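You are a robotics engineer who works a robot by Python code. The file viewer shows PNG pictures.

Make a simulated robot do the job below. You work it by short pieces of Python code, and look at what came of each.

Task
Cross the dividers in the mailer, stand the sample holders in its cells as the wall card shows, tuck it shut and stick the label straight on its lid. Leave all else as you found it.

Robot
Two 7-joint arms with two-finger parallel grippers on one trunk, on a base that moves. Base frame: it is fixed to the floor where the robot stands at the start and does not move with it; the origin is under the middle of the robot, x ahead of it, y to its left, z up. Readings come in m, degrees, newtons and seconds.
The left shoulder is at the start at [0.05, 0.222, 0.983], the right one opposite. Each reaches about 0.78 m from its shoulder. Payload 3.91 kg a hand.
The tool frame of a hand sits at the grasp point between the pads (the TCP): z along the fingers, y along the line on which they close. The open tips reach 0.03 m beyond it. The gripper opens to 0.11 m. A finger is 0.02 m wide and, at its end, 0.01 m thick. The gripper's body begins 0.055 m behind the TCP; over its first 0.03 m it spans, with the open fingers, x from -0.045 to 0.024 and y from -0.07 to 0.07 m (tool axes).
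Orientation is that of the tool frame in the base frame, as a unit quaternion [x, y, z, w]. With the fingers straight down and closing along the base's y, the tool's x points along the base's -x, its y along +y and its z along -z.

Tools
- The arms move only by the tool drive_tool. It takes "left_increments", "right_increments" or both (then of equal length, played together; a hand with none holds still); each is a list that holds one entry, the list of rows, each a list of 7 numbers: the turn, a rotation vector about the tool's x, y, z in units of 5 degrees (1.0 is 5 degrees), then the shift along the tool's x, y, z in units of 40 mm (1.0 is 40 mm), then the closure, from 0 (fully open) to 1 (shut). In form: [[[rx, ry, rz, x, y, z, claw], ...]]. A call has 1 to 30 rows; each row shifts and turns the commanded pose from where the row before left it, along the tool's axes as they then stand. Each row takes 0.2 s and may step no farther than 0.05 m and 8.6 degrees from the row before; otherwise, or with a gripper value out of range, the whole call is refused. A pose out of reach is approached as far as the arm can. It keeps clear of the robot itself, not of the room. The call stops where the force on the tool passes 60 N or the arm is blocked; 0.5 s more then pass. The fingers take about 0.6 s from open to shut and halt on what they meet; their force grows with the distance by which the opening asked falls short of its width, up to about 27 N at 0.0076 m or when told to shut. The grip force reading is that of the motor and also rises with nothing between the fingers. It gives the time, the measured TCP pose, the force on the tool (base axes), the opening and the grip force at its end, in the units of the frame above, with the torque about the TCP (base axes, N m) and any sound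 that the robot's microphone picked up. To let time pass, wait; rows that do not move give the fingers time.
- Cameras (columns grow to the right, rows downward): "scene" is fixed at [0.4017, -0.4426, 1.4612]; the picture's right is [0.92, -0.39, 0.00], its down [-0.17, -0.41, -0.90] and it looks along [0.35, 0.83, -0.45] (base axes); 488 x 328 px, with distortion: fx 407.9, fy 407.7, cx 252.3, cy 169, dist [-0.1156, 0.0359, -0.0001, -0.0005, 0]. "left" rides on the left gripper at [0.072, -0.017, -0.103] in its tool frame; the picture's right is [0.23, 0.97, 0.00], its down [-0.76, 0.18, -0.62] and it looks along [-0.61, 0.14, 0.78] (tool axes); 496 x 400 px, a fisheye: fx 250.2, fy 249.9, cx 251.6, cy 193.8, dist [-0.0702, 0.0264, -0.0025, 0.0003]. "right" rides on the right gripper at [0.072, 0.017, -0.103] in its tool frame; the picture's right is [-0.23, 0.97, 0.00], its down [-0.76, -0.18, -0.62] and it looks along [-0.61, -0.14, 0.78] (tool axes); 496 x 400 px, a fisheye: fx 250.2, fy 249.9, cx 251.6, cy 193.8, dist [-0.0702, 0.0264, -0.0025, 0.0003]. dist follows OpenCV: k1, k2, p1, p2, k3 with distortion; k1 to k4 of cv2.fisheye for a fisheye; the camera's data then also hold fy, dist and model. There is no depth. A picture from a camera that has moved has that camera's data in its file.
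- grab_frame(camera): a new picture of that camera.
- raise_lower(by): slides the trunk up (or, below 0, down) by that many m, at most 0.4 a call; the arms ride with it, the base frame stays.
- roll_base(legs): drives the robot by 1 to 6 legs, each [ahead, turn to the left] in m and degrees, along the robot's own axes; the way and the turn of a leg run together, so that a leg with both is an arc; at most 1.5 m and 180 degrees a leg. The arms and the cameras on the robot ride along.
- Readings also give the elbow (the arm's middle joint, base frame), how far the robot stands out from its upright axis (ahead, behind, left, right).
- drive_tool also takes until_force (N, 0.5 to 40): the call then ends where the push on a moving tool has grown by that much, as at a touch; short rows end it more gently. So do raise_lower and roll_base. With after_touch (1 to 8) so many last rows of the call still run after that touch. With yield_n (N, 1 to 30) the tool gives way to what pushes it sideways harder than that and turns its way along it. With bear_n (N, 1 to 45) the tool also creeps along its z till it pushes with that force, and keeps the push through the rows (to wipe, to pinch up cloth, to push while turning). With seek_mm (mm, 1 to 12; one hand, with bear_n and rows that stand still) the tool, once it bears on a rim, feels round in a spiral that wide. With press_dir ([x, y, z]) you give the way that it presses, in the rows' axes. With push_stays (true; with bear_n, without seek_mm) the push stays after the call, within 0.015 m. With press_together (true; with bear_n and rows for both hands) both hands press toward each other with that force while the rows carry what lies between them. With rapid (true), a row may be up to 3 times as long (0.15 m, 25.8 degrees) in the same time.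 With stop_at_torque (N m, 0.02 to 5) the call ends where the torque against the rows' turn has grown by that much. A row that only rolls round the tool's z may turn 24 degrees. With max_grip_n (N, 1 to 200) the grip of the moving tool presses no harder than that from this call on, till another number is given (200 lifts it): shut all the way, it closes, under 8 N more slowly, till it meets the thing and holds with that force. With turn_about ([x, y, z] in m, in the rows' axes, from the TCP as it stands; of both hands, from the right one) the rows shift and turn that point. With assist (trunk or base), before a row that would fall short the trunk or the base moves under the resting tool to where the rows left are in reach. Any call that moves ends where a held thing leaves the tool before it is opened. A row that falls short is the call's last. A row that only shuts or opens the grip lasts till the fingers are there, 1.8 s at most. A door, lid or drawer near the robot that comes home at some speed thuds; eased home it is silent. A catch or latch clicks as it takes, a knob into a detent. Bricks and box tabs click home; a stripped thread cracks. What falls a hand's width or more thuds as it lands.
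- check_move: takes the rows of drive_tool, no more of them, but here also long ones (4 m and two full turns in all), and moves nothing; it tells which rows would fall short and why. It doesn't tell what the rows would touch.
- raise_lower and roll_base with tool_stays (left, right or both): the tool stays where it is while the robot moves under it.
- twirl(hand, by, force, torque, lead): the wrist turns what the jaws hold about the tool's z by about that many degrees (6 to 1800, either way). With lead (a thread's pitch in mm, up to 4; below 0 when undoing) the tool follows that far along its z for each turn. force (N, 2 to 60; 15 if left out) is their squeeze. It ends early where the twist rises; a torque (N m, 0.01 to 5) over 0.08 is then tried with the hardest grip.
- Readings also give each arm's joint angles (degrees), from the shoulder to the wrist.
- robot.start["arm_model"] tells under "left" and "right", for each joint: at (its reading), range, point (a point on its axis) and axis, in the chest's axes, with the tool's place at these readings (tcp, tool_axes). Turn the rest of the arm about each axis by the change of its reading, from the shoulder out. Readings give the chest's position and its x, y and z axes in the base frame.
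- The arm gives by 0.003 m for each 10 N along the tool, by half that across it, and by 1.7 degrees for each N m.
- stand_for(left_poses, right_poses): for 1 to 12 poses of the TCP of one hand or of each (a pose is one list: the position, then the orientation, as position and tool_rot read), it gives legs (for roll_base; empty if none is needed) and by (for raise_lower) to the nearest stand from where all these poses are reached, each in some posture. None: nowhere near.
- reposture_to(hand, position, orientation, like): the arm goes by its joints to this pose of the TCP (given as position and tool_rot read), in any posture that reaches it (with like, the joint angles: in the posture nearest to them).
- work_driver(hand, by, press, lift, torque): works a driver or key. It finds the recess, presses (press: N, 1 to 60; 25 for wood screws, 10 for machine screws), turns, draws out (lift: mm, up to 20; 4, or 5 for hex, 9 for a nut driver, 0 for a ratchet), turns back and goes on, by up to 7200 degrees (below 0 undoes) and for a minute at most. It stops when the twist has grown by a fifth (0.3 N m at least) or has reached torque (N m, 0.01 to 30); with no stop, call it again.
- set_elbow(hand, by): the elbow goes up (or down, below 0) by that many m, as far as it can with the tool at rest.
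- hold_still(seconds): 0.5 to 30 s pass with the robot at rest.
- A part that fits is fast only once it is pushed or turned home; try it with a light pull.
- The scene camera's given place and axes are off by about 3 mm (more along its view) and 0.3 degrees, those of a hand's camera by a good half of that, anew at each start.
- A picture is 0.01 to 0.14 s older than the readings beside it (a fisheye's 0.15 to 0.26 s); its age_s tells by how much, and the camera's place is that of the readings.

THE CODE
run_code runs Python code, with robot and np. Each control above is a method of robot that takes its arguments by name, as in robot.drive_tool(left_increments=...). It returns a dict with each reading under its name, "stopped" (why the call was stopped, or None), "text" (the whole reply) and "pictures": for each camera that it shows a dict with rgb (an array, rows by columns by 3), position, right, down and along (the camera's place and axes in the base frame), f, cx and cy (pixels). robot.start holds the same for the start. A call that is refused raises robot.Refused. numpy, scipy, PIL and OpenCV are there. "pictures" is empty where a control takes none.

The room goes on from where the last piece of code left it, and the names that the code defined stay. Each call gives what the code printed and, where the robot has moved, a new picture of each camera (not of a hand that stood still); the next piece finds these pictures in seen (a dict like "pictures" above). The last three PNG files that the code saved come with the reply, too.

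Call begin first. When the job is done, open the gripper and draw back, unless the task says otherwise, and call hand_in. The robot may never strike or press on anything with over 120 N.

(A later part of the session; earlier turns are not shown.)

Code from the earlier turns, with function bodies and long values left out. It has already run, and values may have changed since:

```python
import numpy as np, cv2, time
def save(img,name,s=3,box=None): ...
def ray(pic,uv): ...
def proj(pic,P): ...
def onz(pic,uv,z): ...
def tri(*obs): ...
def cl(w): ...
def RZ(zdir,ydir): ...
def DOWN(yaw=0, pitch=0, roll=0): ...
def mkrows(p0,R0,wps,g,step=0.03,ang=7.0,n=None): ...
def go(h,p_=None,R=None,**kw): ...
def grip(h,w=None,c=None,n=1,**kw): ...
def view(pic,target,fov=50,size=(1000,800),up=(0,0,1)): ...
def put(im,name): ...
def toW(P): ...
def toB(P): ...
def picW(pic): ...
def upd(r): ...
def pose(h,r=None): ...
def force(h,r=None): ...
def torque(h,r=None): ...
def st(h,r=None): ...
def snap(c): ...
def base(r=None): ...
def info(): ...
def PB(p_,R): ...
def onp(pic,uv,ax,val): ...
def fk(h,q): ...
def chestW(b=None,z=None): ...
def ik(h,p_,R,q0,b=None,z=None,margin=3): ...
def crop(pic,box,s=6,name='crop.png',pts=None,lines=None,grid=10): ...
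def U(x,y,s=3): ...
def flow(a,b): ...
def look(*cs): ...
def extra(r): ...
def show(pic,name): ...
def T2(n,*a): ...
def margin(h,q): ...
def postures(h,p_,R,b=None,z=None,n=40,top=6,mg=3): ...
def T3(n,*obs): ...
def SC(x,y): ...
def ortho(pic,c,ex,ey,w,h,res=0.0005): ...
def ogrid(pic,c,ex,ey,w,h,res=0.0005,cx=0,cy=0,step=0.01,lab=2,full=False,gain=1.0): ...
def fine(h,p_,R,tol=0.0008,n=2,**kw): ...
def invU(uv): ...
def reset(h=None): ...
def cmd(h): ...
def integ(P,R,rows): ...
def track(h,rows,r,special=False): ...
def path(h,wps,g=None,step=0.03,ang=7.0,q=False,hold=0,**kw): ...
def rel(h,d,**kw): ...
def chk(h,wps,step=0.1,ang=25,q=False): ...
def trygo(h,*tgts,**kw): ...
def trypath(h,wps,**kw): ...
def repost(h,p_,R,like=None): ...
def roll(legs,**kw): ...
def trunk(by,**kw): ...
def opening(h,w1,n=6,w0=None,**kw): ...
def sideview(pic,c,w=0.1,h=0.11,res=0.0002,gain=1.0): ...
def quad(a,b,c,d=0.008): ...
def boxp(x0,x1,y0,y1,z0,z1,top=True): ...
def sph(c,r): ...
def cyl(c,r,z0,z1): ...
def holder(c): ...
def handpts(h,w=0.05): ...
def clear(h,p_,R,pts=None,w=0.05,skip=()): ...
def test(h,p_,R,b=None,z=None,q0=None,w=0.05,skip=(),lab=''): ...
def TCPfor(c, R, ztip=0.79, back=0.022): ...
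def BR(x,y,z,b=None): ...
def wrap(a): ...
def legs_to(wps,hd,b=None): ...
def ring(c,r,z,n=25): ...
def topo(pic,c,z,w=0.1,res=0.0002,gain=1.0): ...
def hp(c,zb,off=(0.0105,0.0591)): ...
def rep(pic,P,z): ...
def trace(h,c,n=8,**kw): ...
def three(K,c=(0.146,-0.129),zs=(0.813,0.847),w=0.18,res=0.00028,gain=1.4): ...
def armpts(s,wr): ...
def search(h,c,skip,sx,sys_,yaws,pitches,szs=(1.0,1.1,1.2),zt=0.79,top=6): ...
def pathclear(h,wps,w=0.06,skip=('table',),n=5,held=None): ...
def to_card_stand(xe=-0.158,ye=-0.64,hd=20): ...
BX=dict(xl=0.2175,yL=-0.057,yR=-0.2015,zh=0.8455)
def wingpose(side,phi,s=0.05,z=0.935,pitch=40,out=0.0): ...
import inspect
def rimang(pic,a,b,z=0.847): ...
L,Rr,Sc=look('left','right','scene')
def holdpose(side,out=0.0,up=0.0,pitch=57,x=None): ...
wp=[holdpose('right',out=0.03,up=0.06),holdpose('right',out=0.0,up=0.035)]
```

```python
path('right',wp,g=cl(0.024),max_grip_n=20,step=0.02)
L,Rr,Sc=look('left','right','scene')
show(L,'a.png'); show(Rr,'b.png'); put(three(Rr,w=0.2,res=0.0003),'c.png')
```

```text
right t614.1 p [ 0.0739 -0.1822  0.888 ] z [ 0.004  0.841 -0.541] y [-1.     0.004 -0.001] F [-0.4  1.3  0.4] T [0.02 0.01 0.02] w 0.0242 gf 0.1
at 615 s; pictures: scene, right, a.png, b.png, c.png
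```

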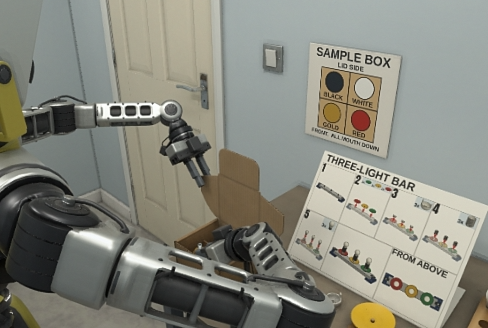

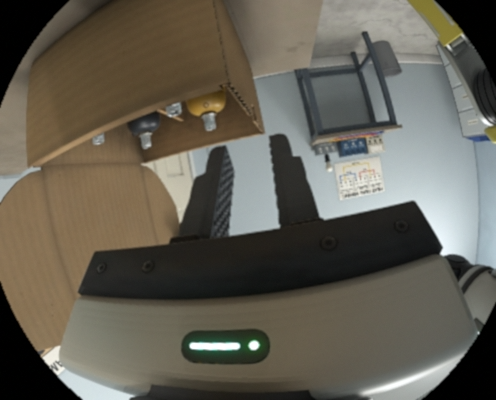

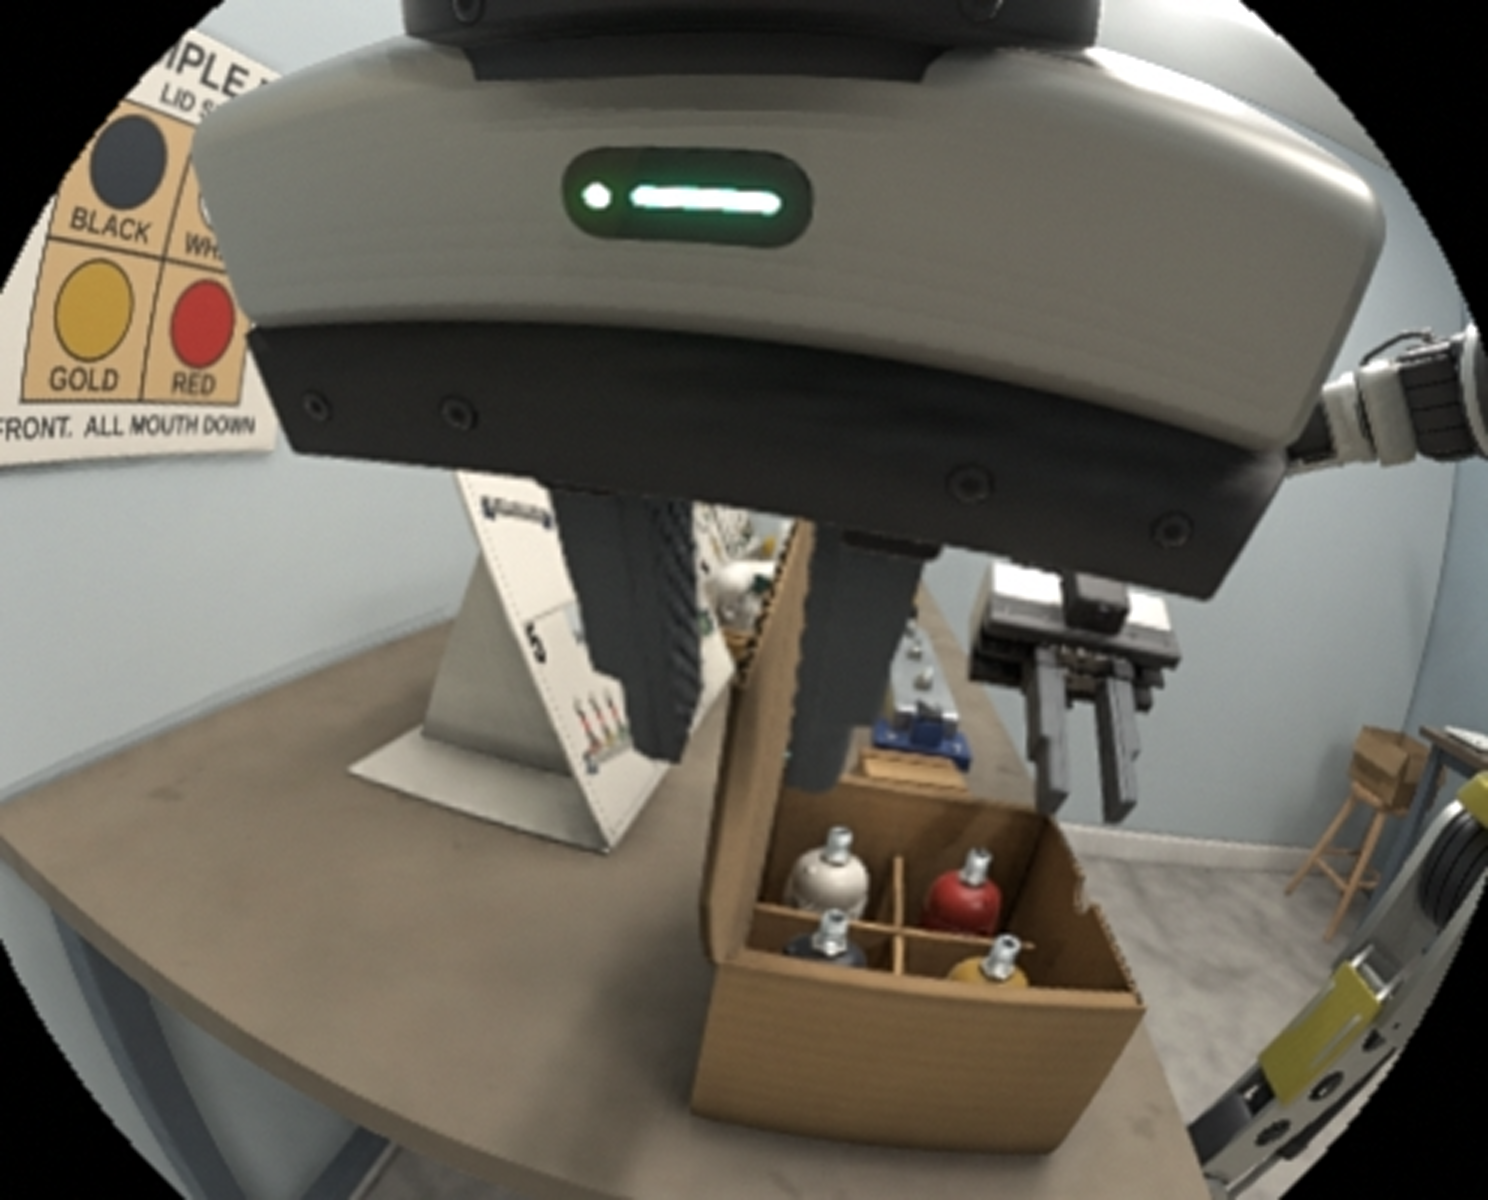

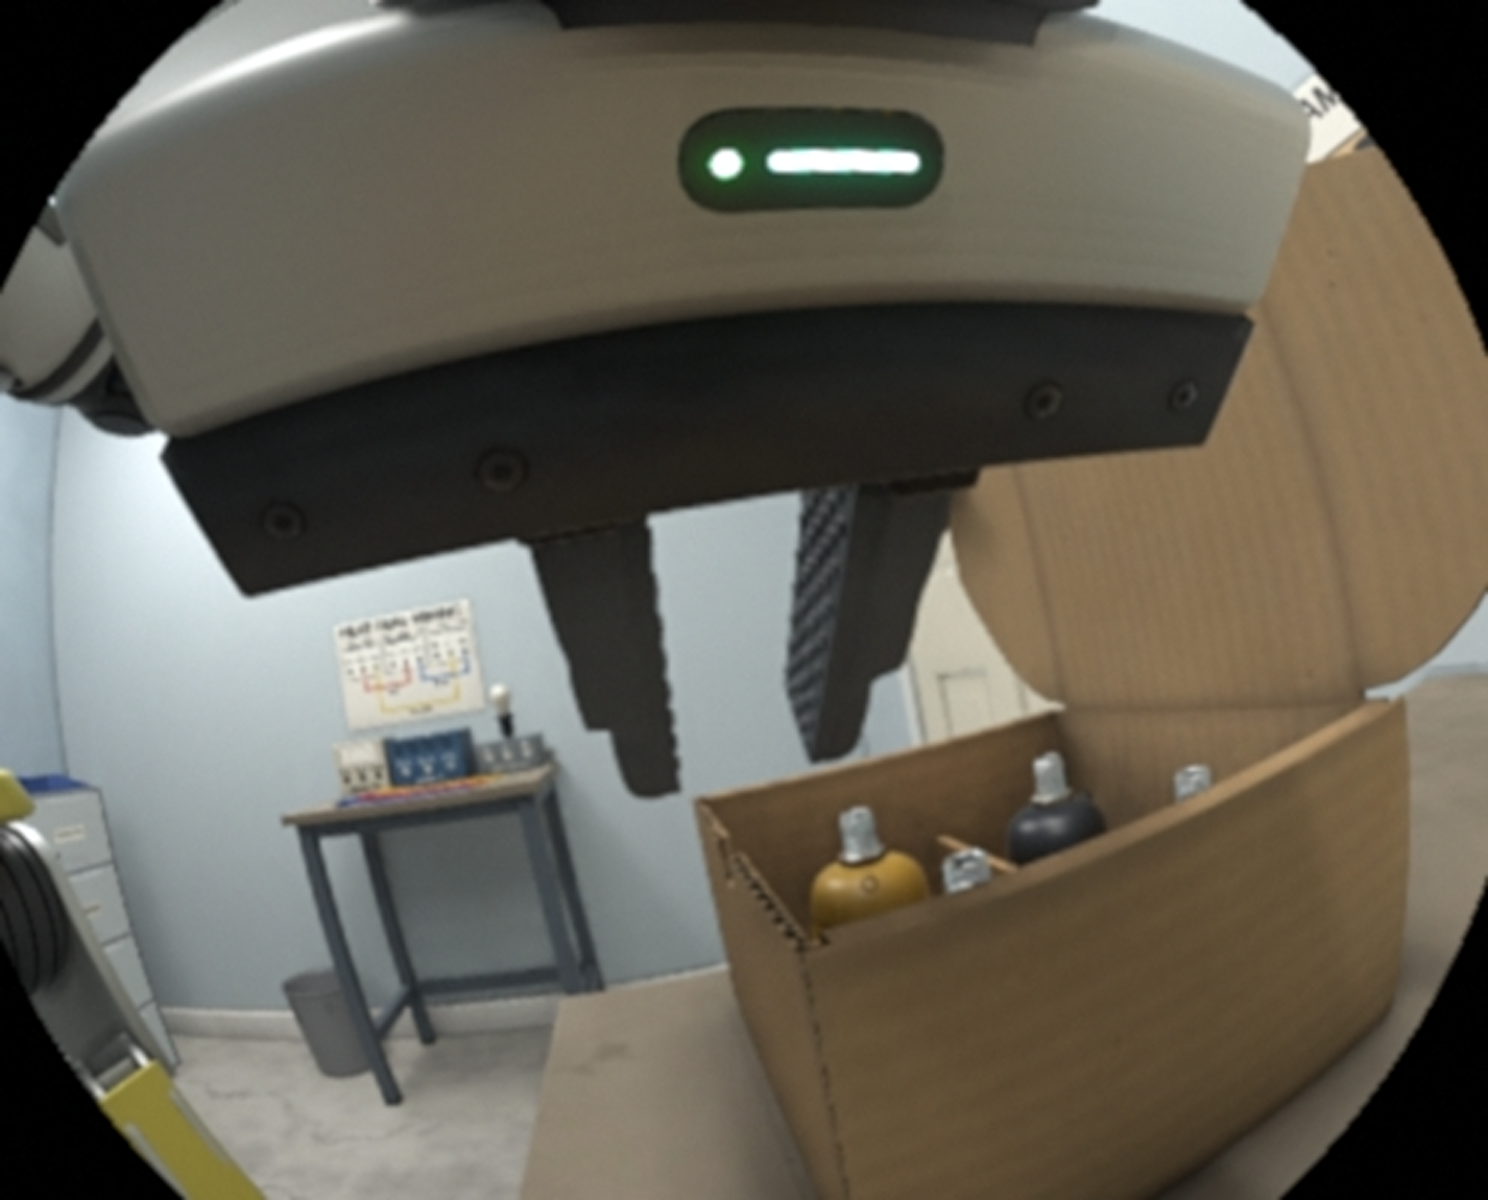

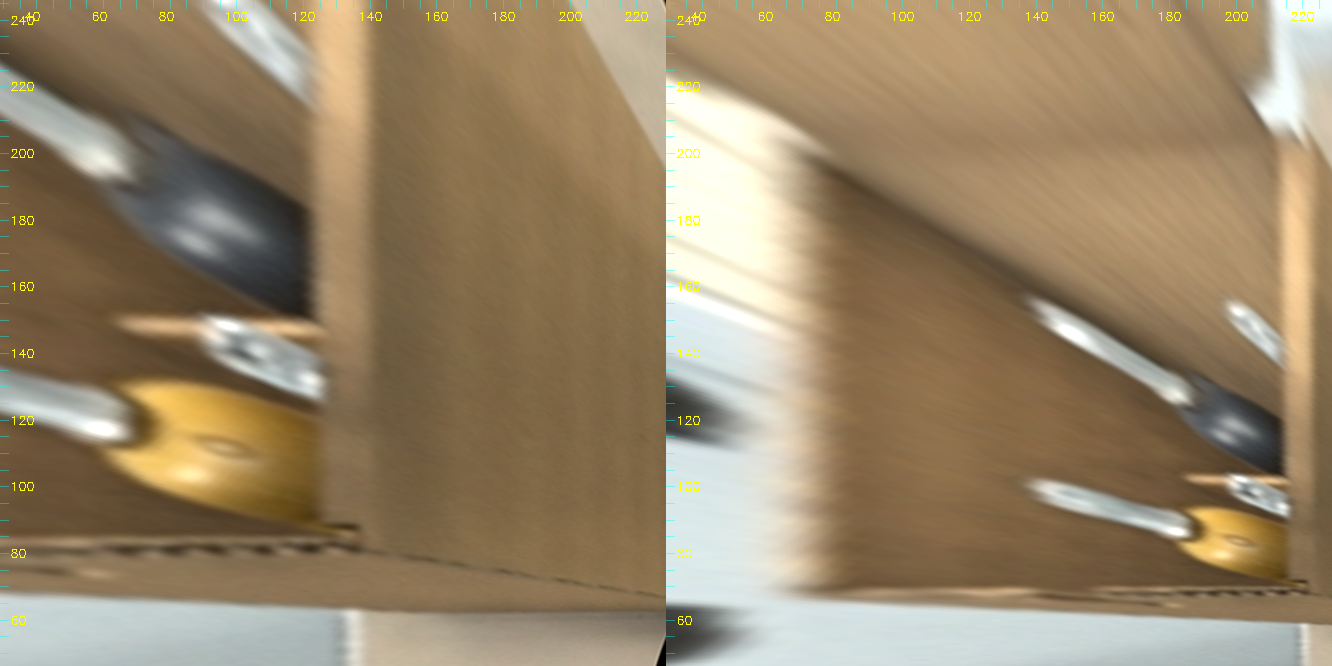

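```python
T2('FR',Rr,(807,950),L,(1047,809))
T2('FL',Rr,(697,800),L,(1144,1008))
T2('red',Rr,(966,855),L,(979,853))
T2('gold',Rr,(857,812),L,(1008,942))
T2('white',Rr,(1192,770),L,(841,830))
T2('black',Rr,(1047,757),L,(835,914))
print(cmd('right')[0],pose('right')[0])
```

```text
FR [ 0.07   -0.216   0.8447] [0.2, 0.2]
FL [ 0.068  -0.0503  0.8441] [1.0, 1.0]
red [ 0.1132 -0.17    0.8369] [0.4, 0.4]
gold [ 0.1106 -0.0976  0.8368] [0.9, 0.9]
white [ 0.179  -0.1705  0.8368] [0.3, 0.3]
black [ 0.1779 -0.0993  0.8371] [0.1, 0.1]
[ 0.0723 -0.1826  0.8879] [ 0.0738 -0.1826  0.8879]
at 615 s; pictures: none, as the robot has not moved
```

```python
BX.update(xf=0.0705,yc=-0.133,yL=-0.0605,yR=-0.2055,zr=0.8445)
p,R=holdpose('right',up=-0.004,x=0.0695)
r=go('right',p,R,step=0.008,until_force=3); print(r['stopped'])
grip('right',w=0.012)
Rr=look('right'); show(Rr,'b.png')
```

```text
right t616.6 p [ 0.0693 -0.1852  0.8488] z [ 0.002  0.84  -0.543] y [-1.     0.002 -0.   ] F [-1.1 -1.   0.5] T [ 0.01  0.01 -0.05] w 0.0242 gf 0.0 
None
right t617.1 p [ 0.0694 -0.1851  0.8487] z [ 0.002  0.84  -0.543] y [-1.     0.002 -0.   ] F [-0.   0.2 -0.2] T [ 0.02 -0.01  0.04] w 0.0123 gf 0.1
at 618 s; pictures: scene, right, b.png
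```

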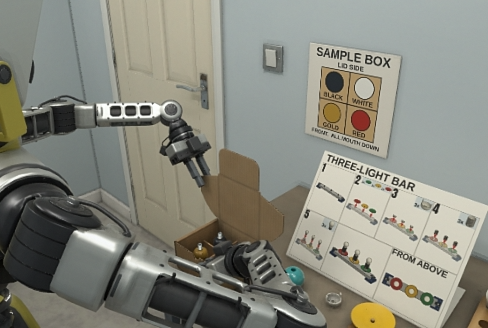

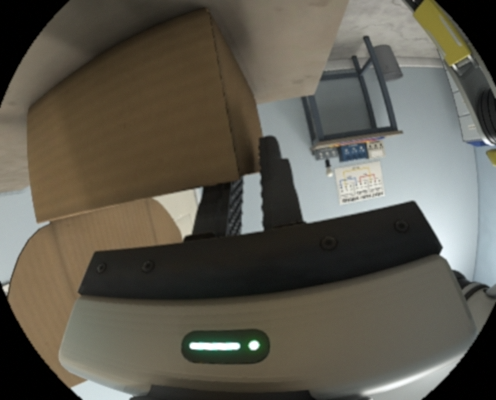

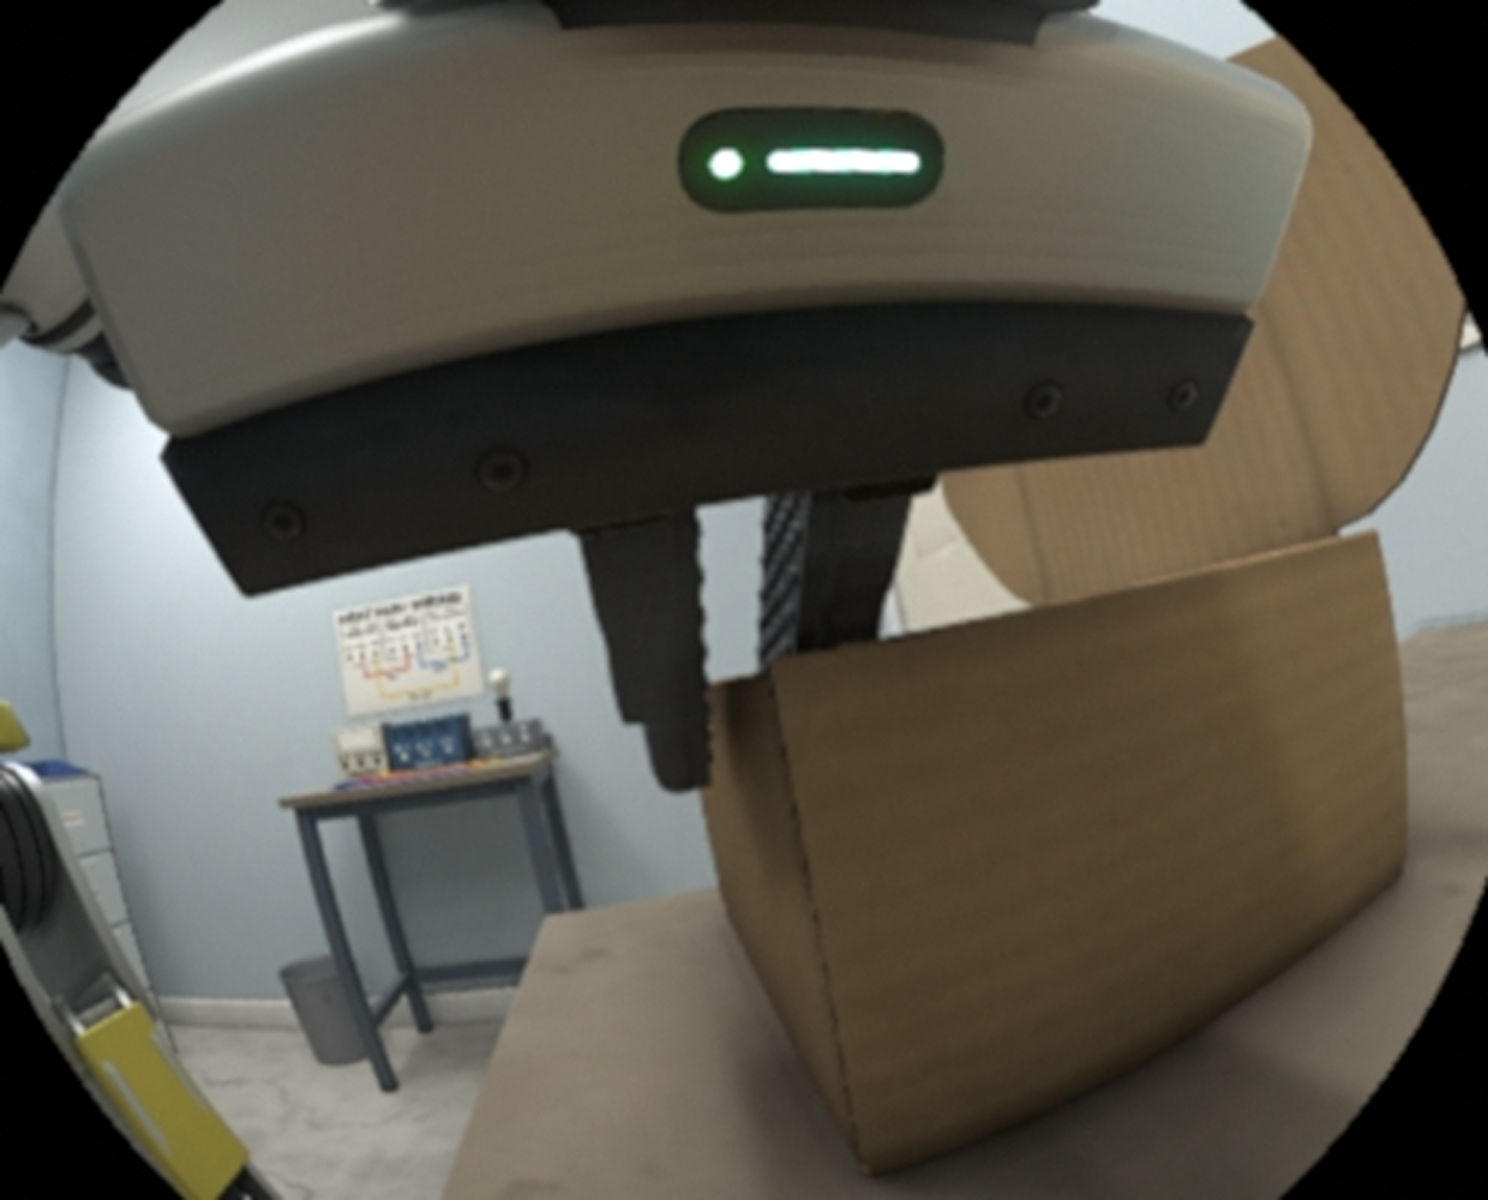

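```python
grip('right',c=1.0,max_grip_n=22)
BX['xl']=0.215
go('left',*wingpose('left',0),step=0.005)
grip('left',w=0.010,max_grip_n=12)
grip('left',c=1.0,max_grip_n=5)
upd(robot.hold_still(seconds=1.0)); st('left')
def foldto(h,a0,a1,da=15,**kw):
    A=np.linspace(a0,a1,int(np.ceil(abs(a1-a0)/da))+1)
    for b0,b1 in zip(A[:-1],A[1:]):
        r=path(h,[wingpose(h,a,**kw) for a in np.linspace(b0,b1,4)[1:]],ang=6,hold=3,q=True)
        o='right' if h=='left' else 'left'
        print('%.0f'%b1,end=' '); st(h); print('       other F',np.round(force(o),1))
        if r['stopped'] or np.linalg.norm(force(h))>9: print('STOP',r['stopped']); return b1
    return a1
foldto('left',0,60)
L,Rr,Sc=look('left','right','scene')
show(L,'a.png'); show(Rr,'b.png'); save(Sc['rgb'][100:280,130:310],'c.png',6)
```

```text
right t618.2 p [ 0.0692 -0.185   0.8488] z [ 0.002  0.84  -0.543] y [-1.     0.002 -0.   ] F [ 0.2  0.5 -0.2] T [-0.13 -0.03  0.07] w 0.0026 gf 26.8 
left t618.9 p [0.215  0.0083 0.9571] z [-0.003 -0.642 -0.767] y [ 1.    -0.001 -0.003] F [ 0.8 -0.1  0.3] T [-0.03 -0.02  0.  ] w 0.0203 gf 0.1 
left t619.6 p [0.2146 0.0084 0.9571] z [ 0.003 -0.64  -0.769] y [ 1.    -0.003  0.006] F [0.  0.5 0.4] T [0.01 0.02 0.02] w 0.01 gf 0.0 
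left t620.2 p [0.2148 0.0086 0.9571] z [ 0.003 -0.644 -0.765] y [1.    0.    0.004] F [-0.4  0.6 -0.1] T [-0.07 -0.   -0.02] w 0.0023 gf 26.5 
left t621.2 p [0.2148 0.0088 0.957 ] z [ 0.003 -0.644 -0.765] y [1.    0.    0.004] F [ 0.4  0.4 -0.2] T [ 0.03 -0.    0.04] w 0.0027 gf 7.0 
15 left t622.5 p [0.198  0.0064 0.9573] z [ 0.173 -0.62  -0.766] y [0.965 0.262 0.006] F [0.1 1.4 0.2] T [-0.   -0.03 -0.04] w 0.0027 gf 7.4 
       other F [-0.4 -1.7  1.2]
30 left t623.8 p [ 0.1793 -0.0002  0.9581] z [ 0.322 -0.559 -0.764] y [0.869 0.495 0.005] F [0.4 0.4 1.8] T [-0.02 -0.05 -0.04] w 0.0028 gf 7.4 
       other F [-0.9 -0.6  0.9]
45 left t625.1 p [ 0.1651 -0.0109  0.9568] z [ 0.456 -0.457 -0.763] y [ 0.707  0.708 -0.001] F [0.2 1.9 1.9] T [ 0.03 -0.03 -0.06] w 0.0028 gf 6.8 
       other F [-0.5 -0.6  0.8]
60 left t626.4 p [ 0.1556 -0.0256  0.9572] z [ 0.558 -0.32  -0.765] y [0.499 0.867 0.001] F [ 0.2  0.2 -0.6] T [-0.01  0.04 -0.05] w 0.0028 gf 6.7 
       other F [-0.2 -0.2 -0.3]
at 627 s; pictures: scene, right, left, a.png, b.png, c.png
```

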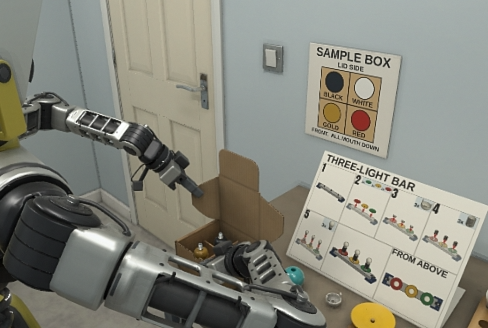

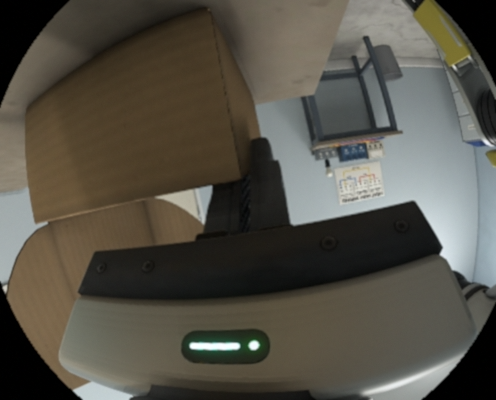

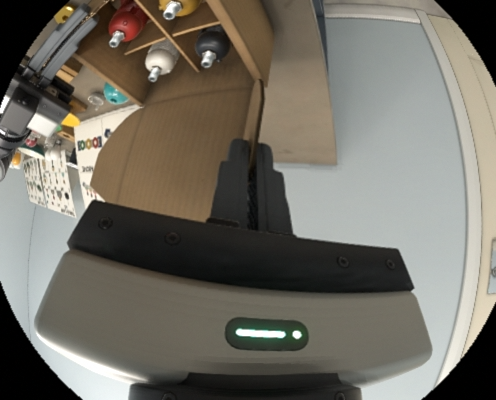

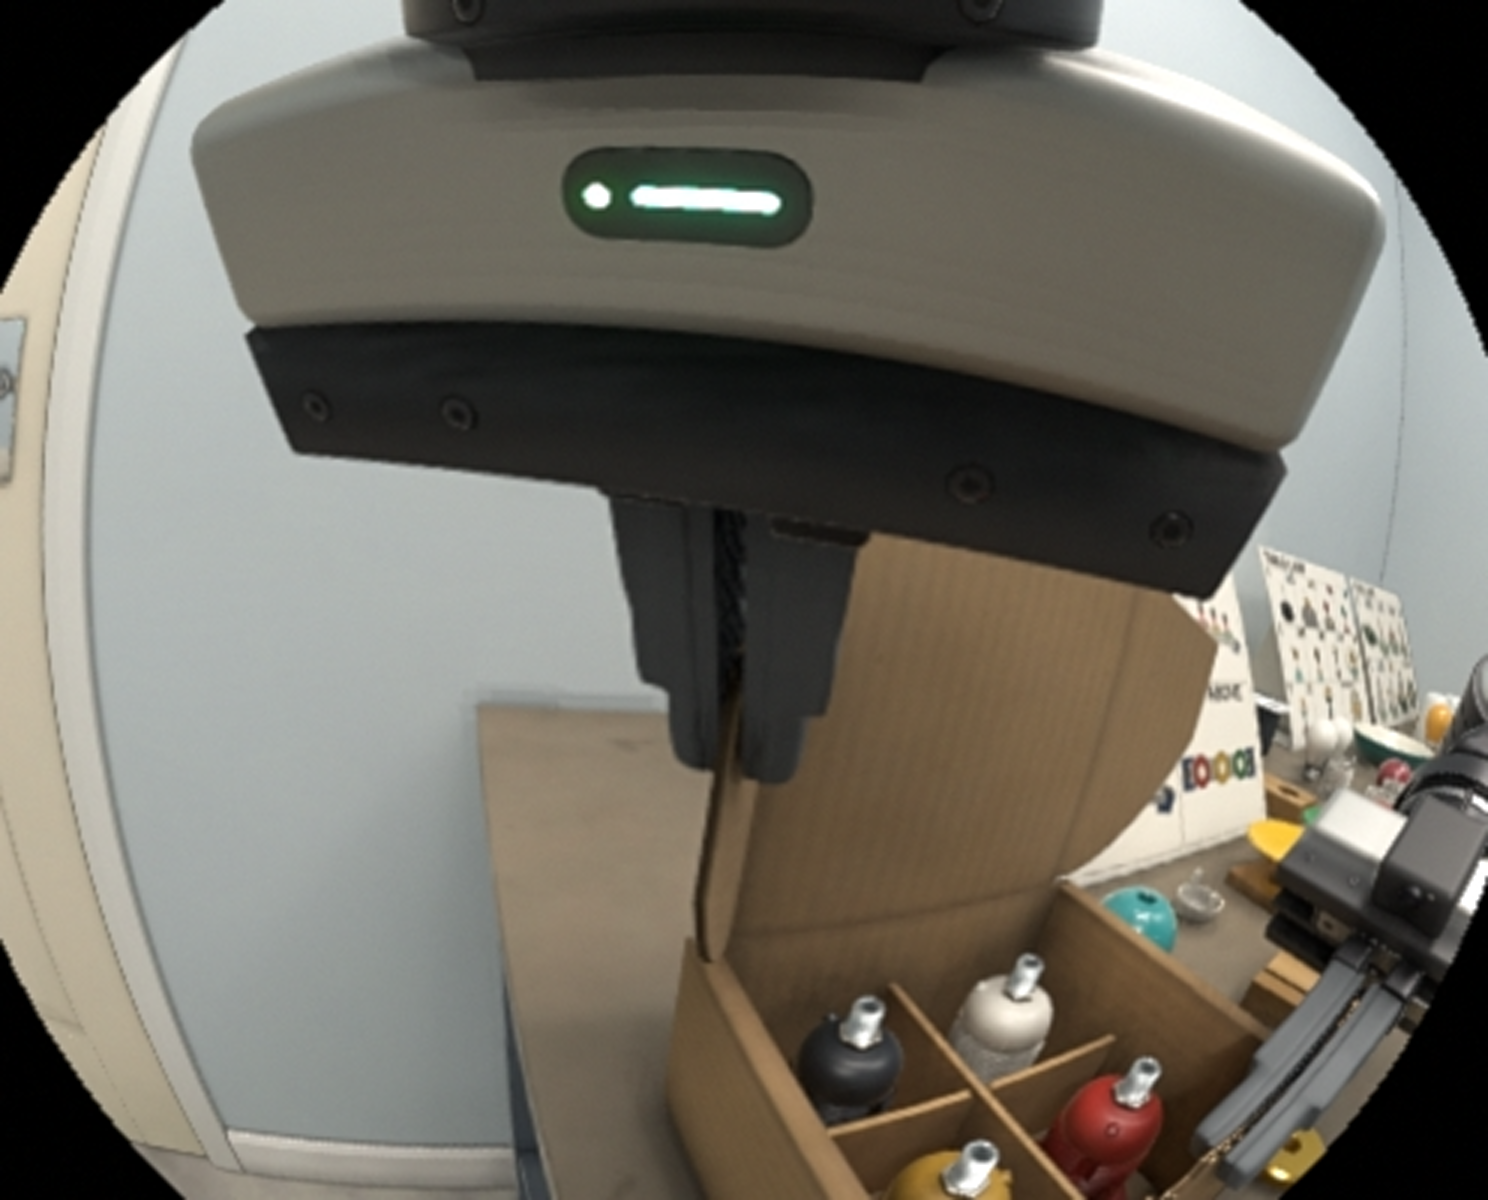

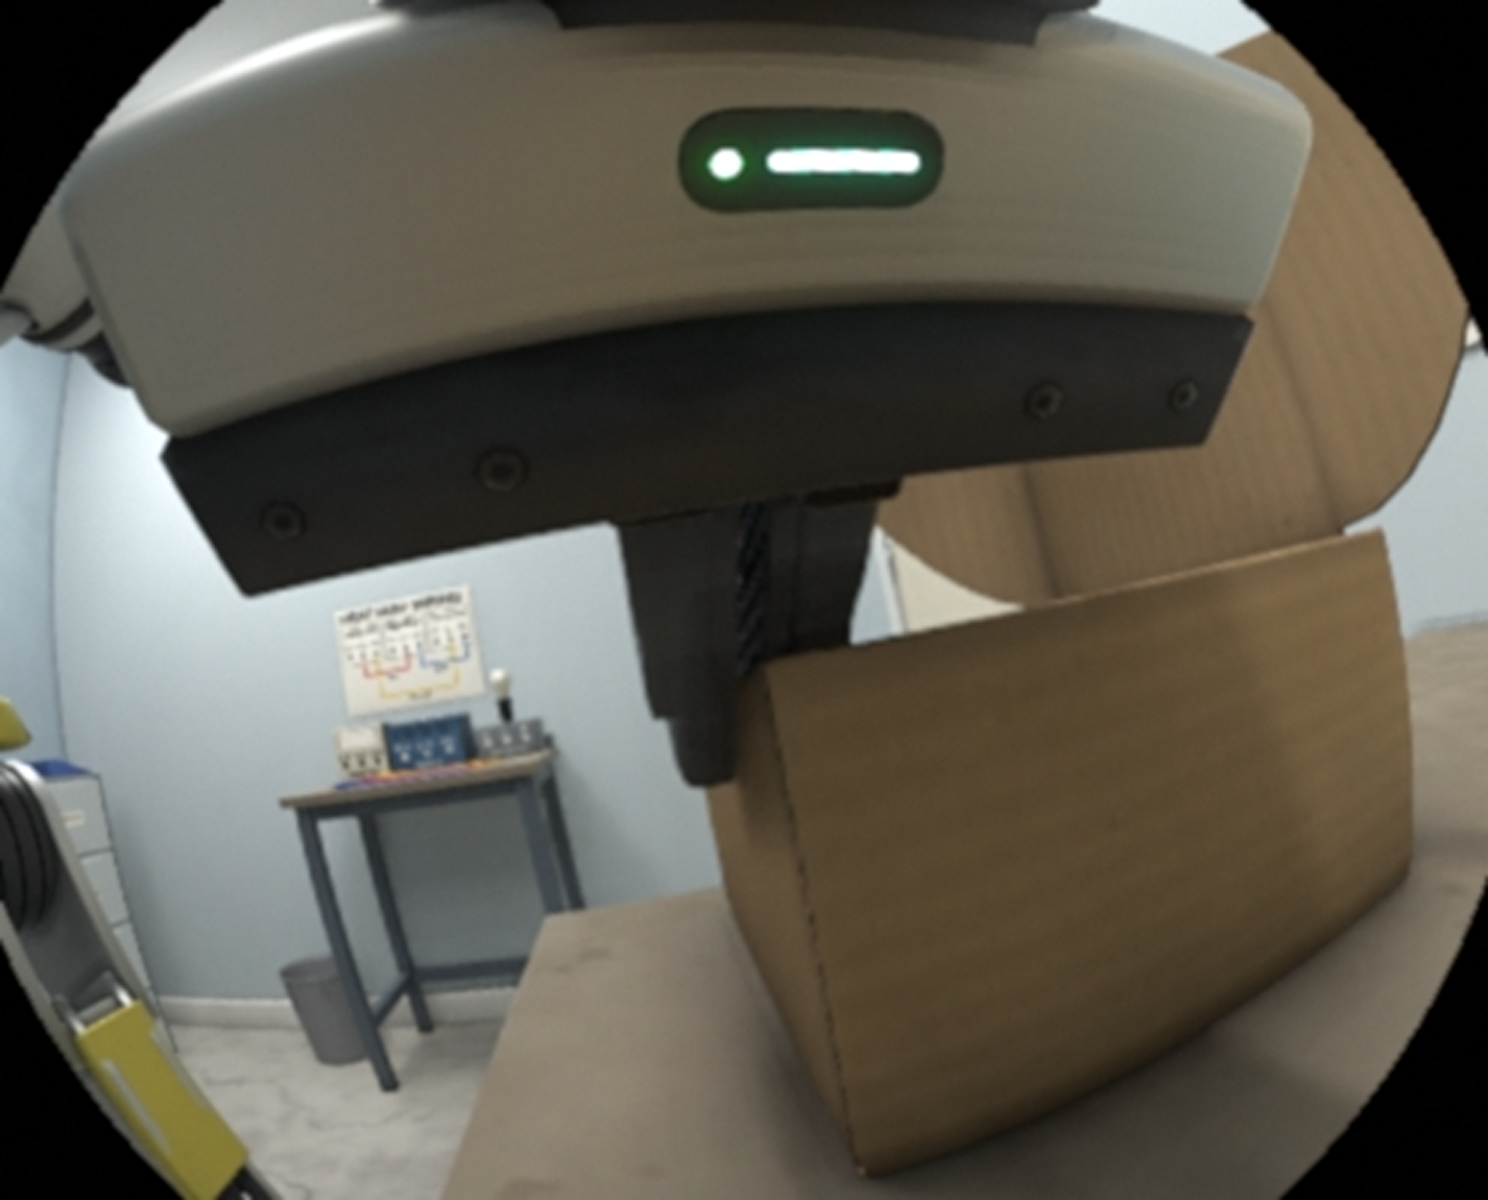

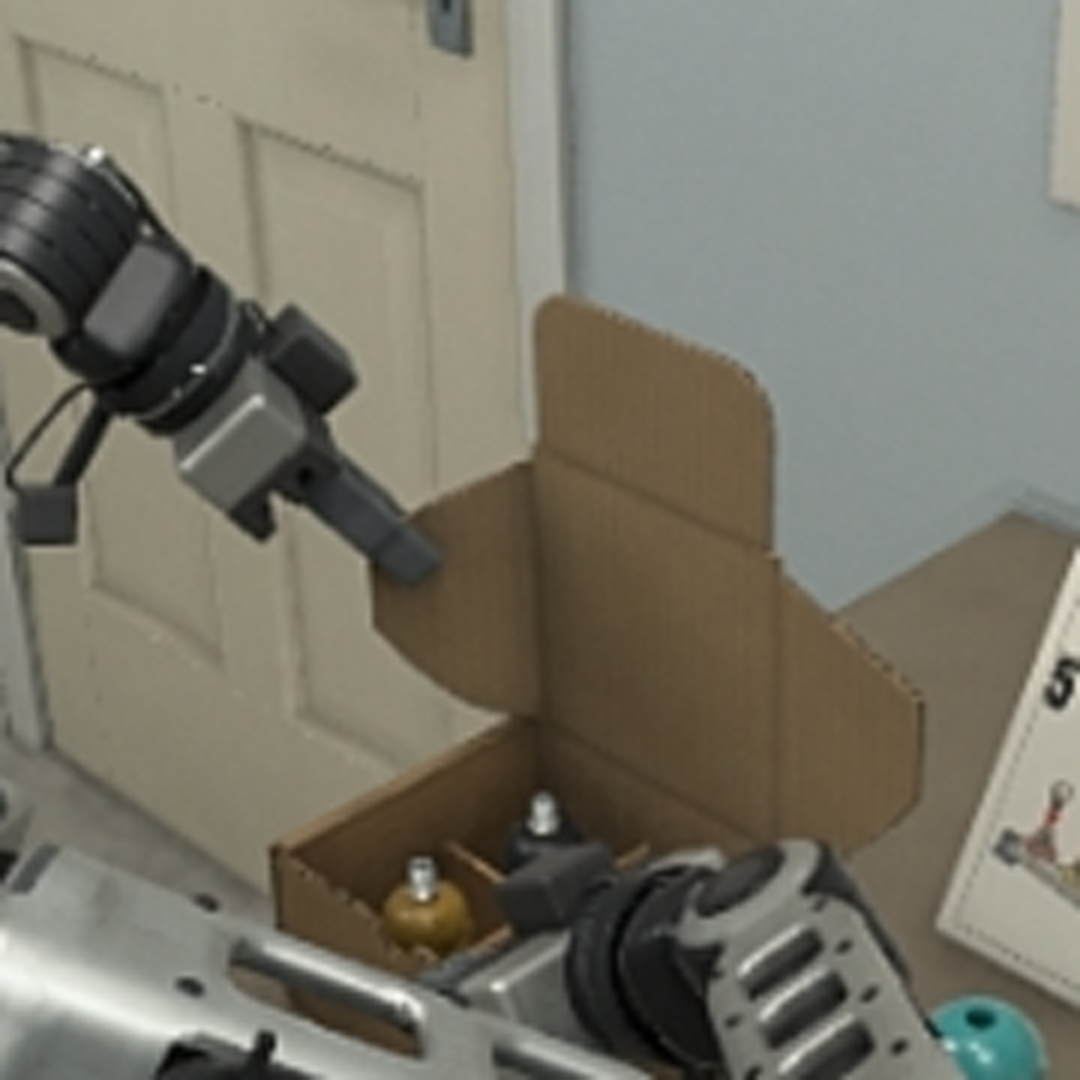

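```python
a=foldto('left',60,105)
if a==105:
    upd(robot.hold_still(seconds=1.0))
    opening('left',0.07,n=6,max_grip_n=12)
L,Sc=look('left','scene')
show(L,'a.png'); save(Sc['rgb'][100:280,130:310],'c.png',6)
```

```text
75 left t628.2 p [ 0.1491 -0.0428  0.9569] z [ 0.622 -0.172 -0.764] y [ 0.263  0.965 -0.003] F [-0.8  0.6  2.6] T [ 0.03 -0.03 -0.07] w 0.0028 gf 7.2 
       other F [ 0.7 -0.7  0. ]
90 left t629.5 p [ 0.146  -0.0603  0.9574] z [ 0.645  0.004 -0.764] y [-0.003  1.     0.002] F [0.7 1.8 1.2] T [-0.    0.04 -0.04] w 0.0028 gf 6.6 
       other F [ 0.1 -1.1 -0.3]
105 left t630.8 p [ 0.147  -0.0778  0.9561] z [ 0.626  0.163 -0.762] y [-0.257  0.966 -0.004] F [0.7 1.3 2.2] T [ 0.04 -0.16 -0.05] w 0.0028 gf 6.9 
       other F [ 0.7 -0.7 -0.2]
left t634.4 p [ 0.147  -0.0786  0.9574] z [ 0.622  0.167 -0.765] y [-0.254  0.967  0.005] F [1.1 0.4 0.5] T [ 0.01 -0.    0.  ] w 0.0702 gf 0.3
at 635 s; pictures: scene, left, a.png, c.png
```

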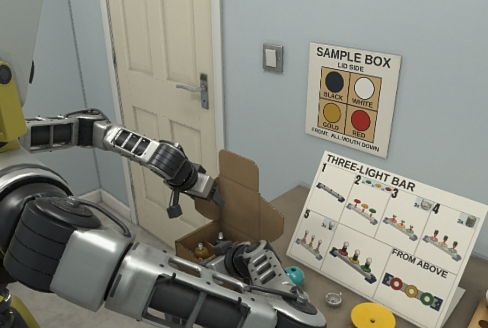

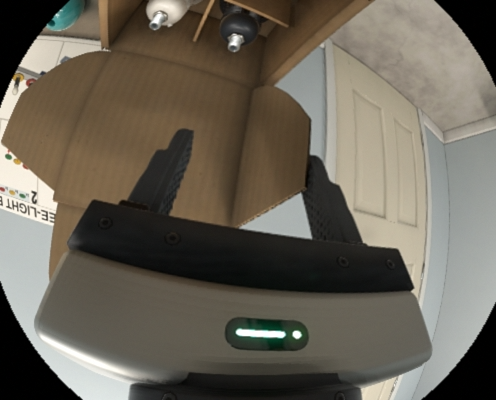

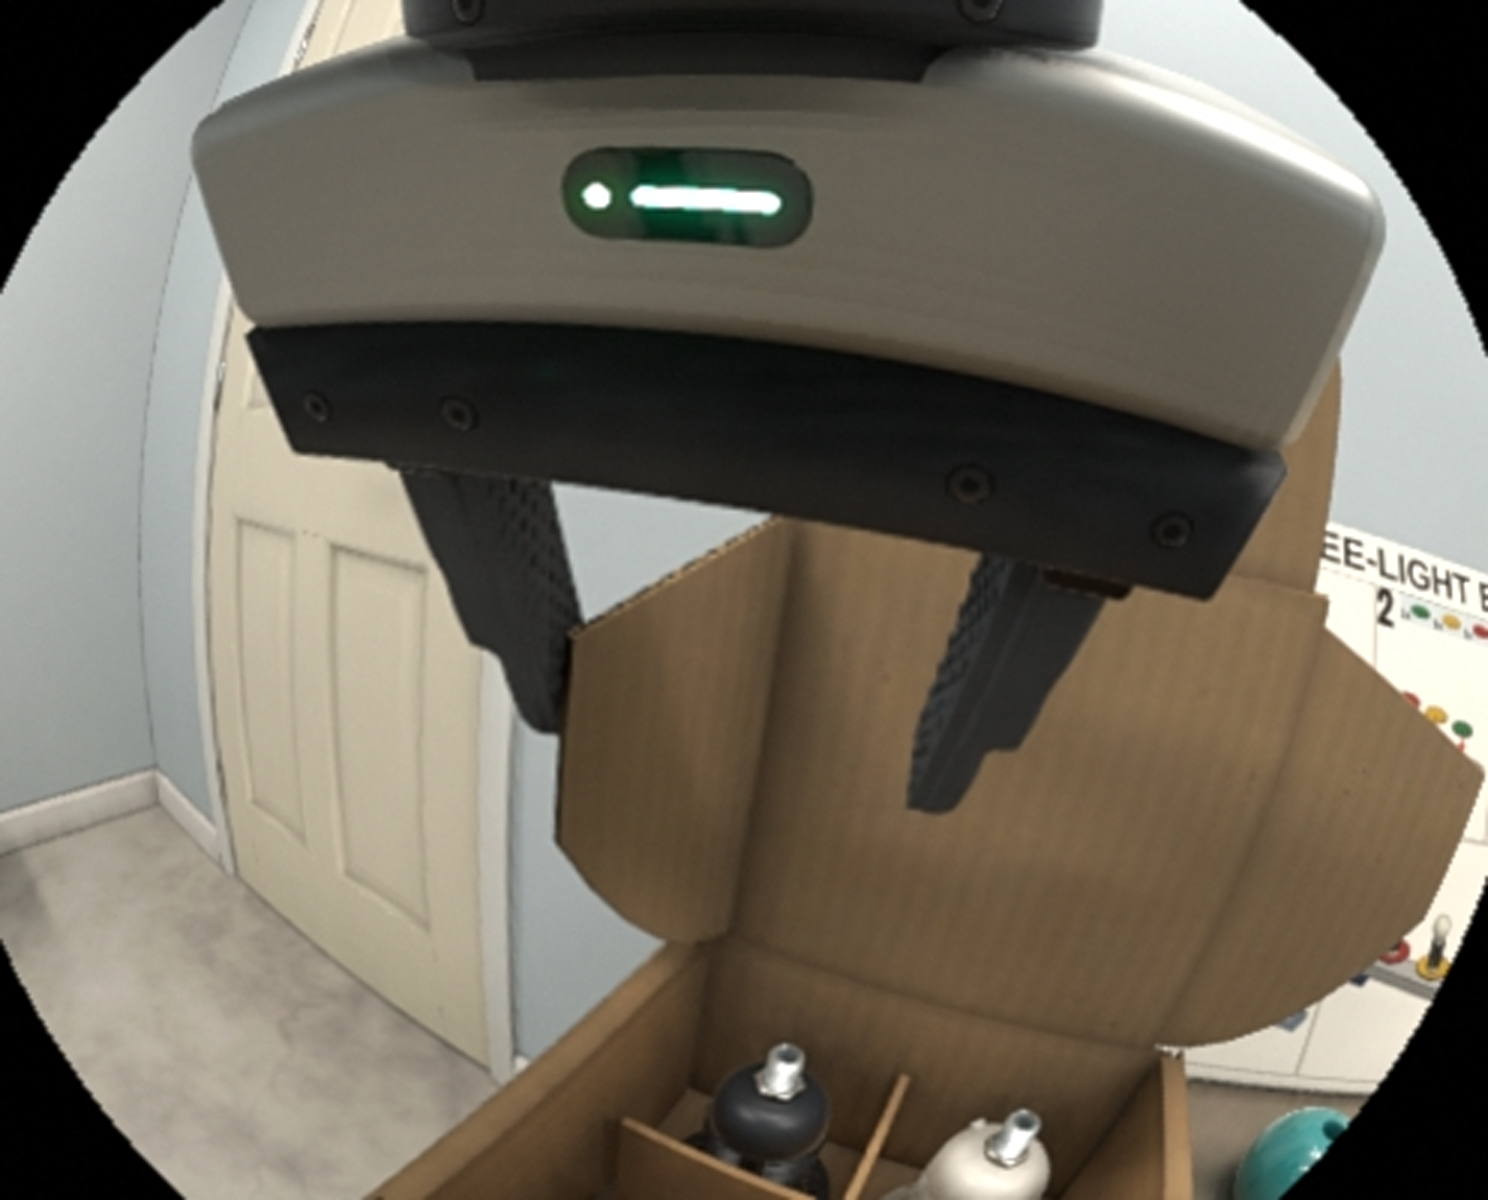

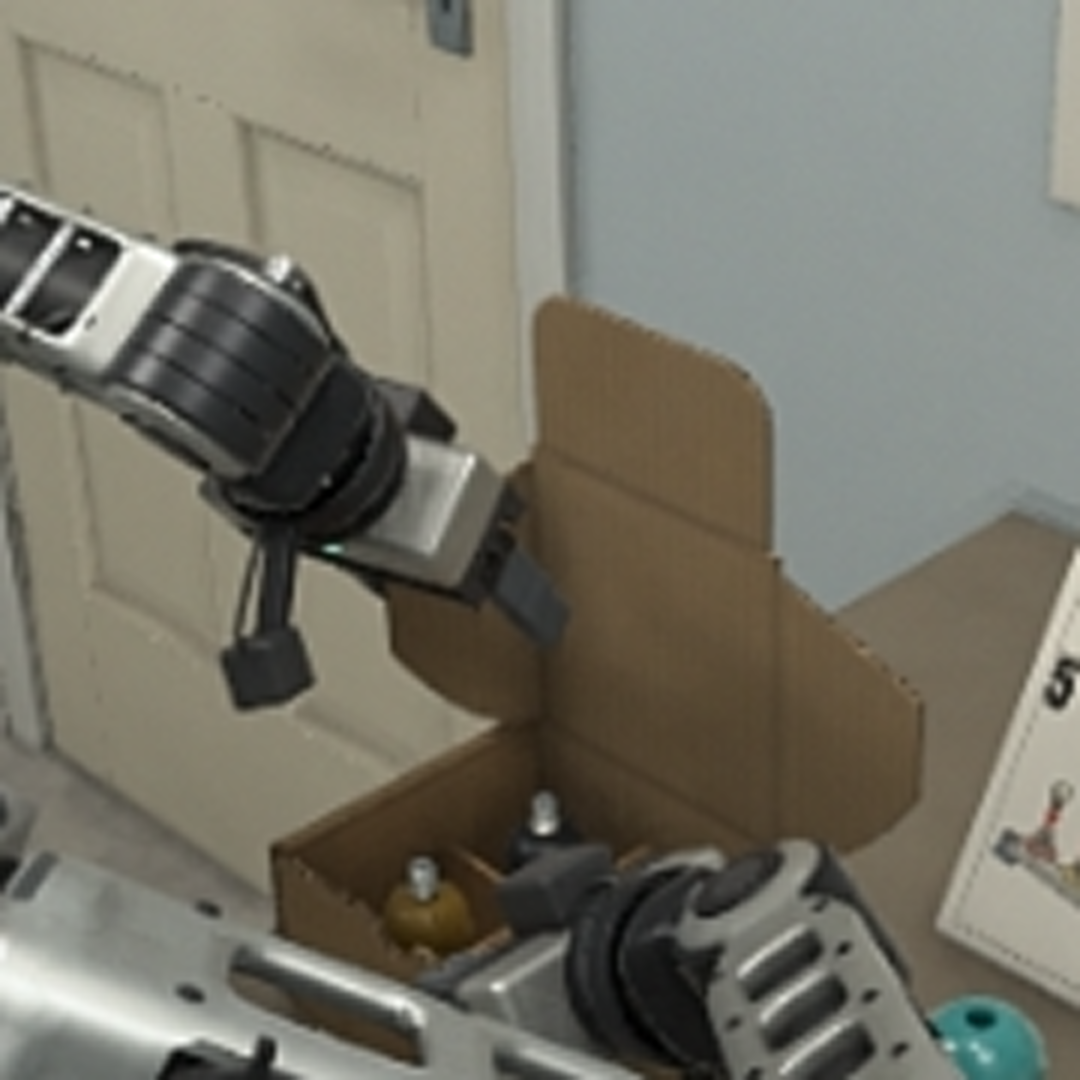

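```python
path('left',[wingpose('left',a) for a in (95,85,75,68)],ang=4)
L,Sc=look('left','scene')
show(L,'a.png'); save(Sc['rgb'][100:280,130:310],'c.png',6)
```

```text
left t637.5 p [ 0.152  -0.0354  0.9566] z [ 0.598 -0.243 -0.763] y [0.378 0.926 0.001] F [-0.9 -0.3  0.5] T [ 0.02 -0.02  0.01] w 0.0702 gf 0.0
at 638 s; pictures: scene, left, a.png, c.png
```

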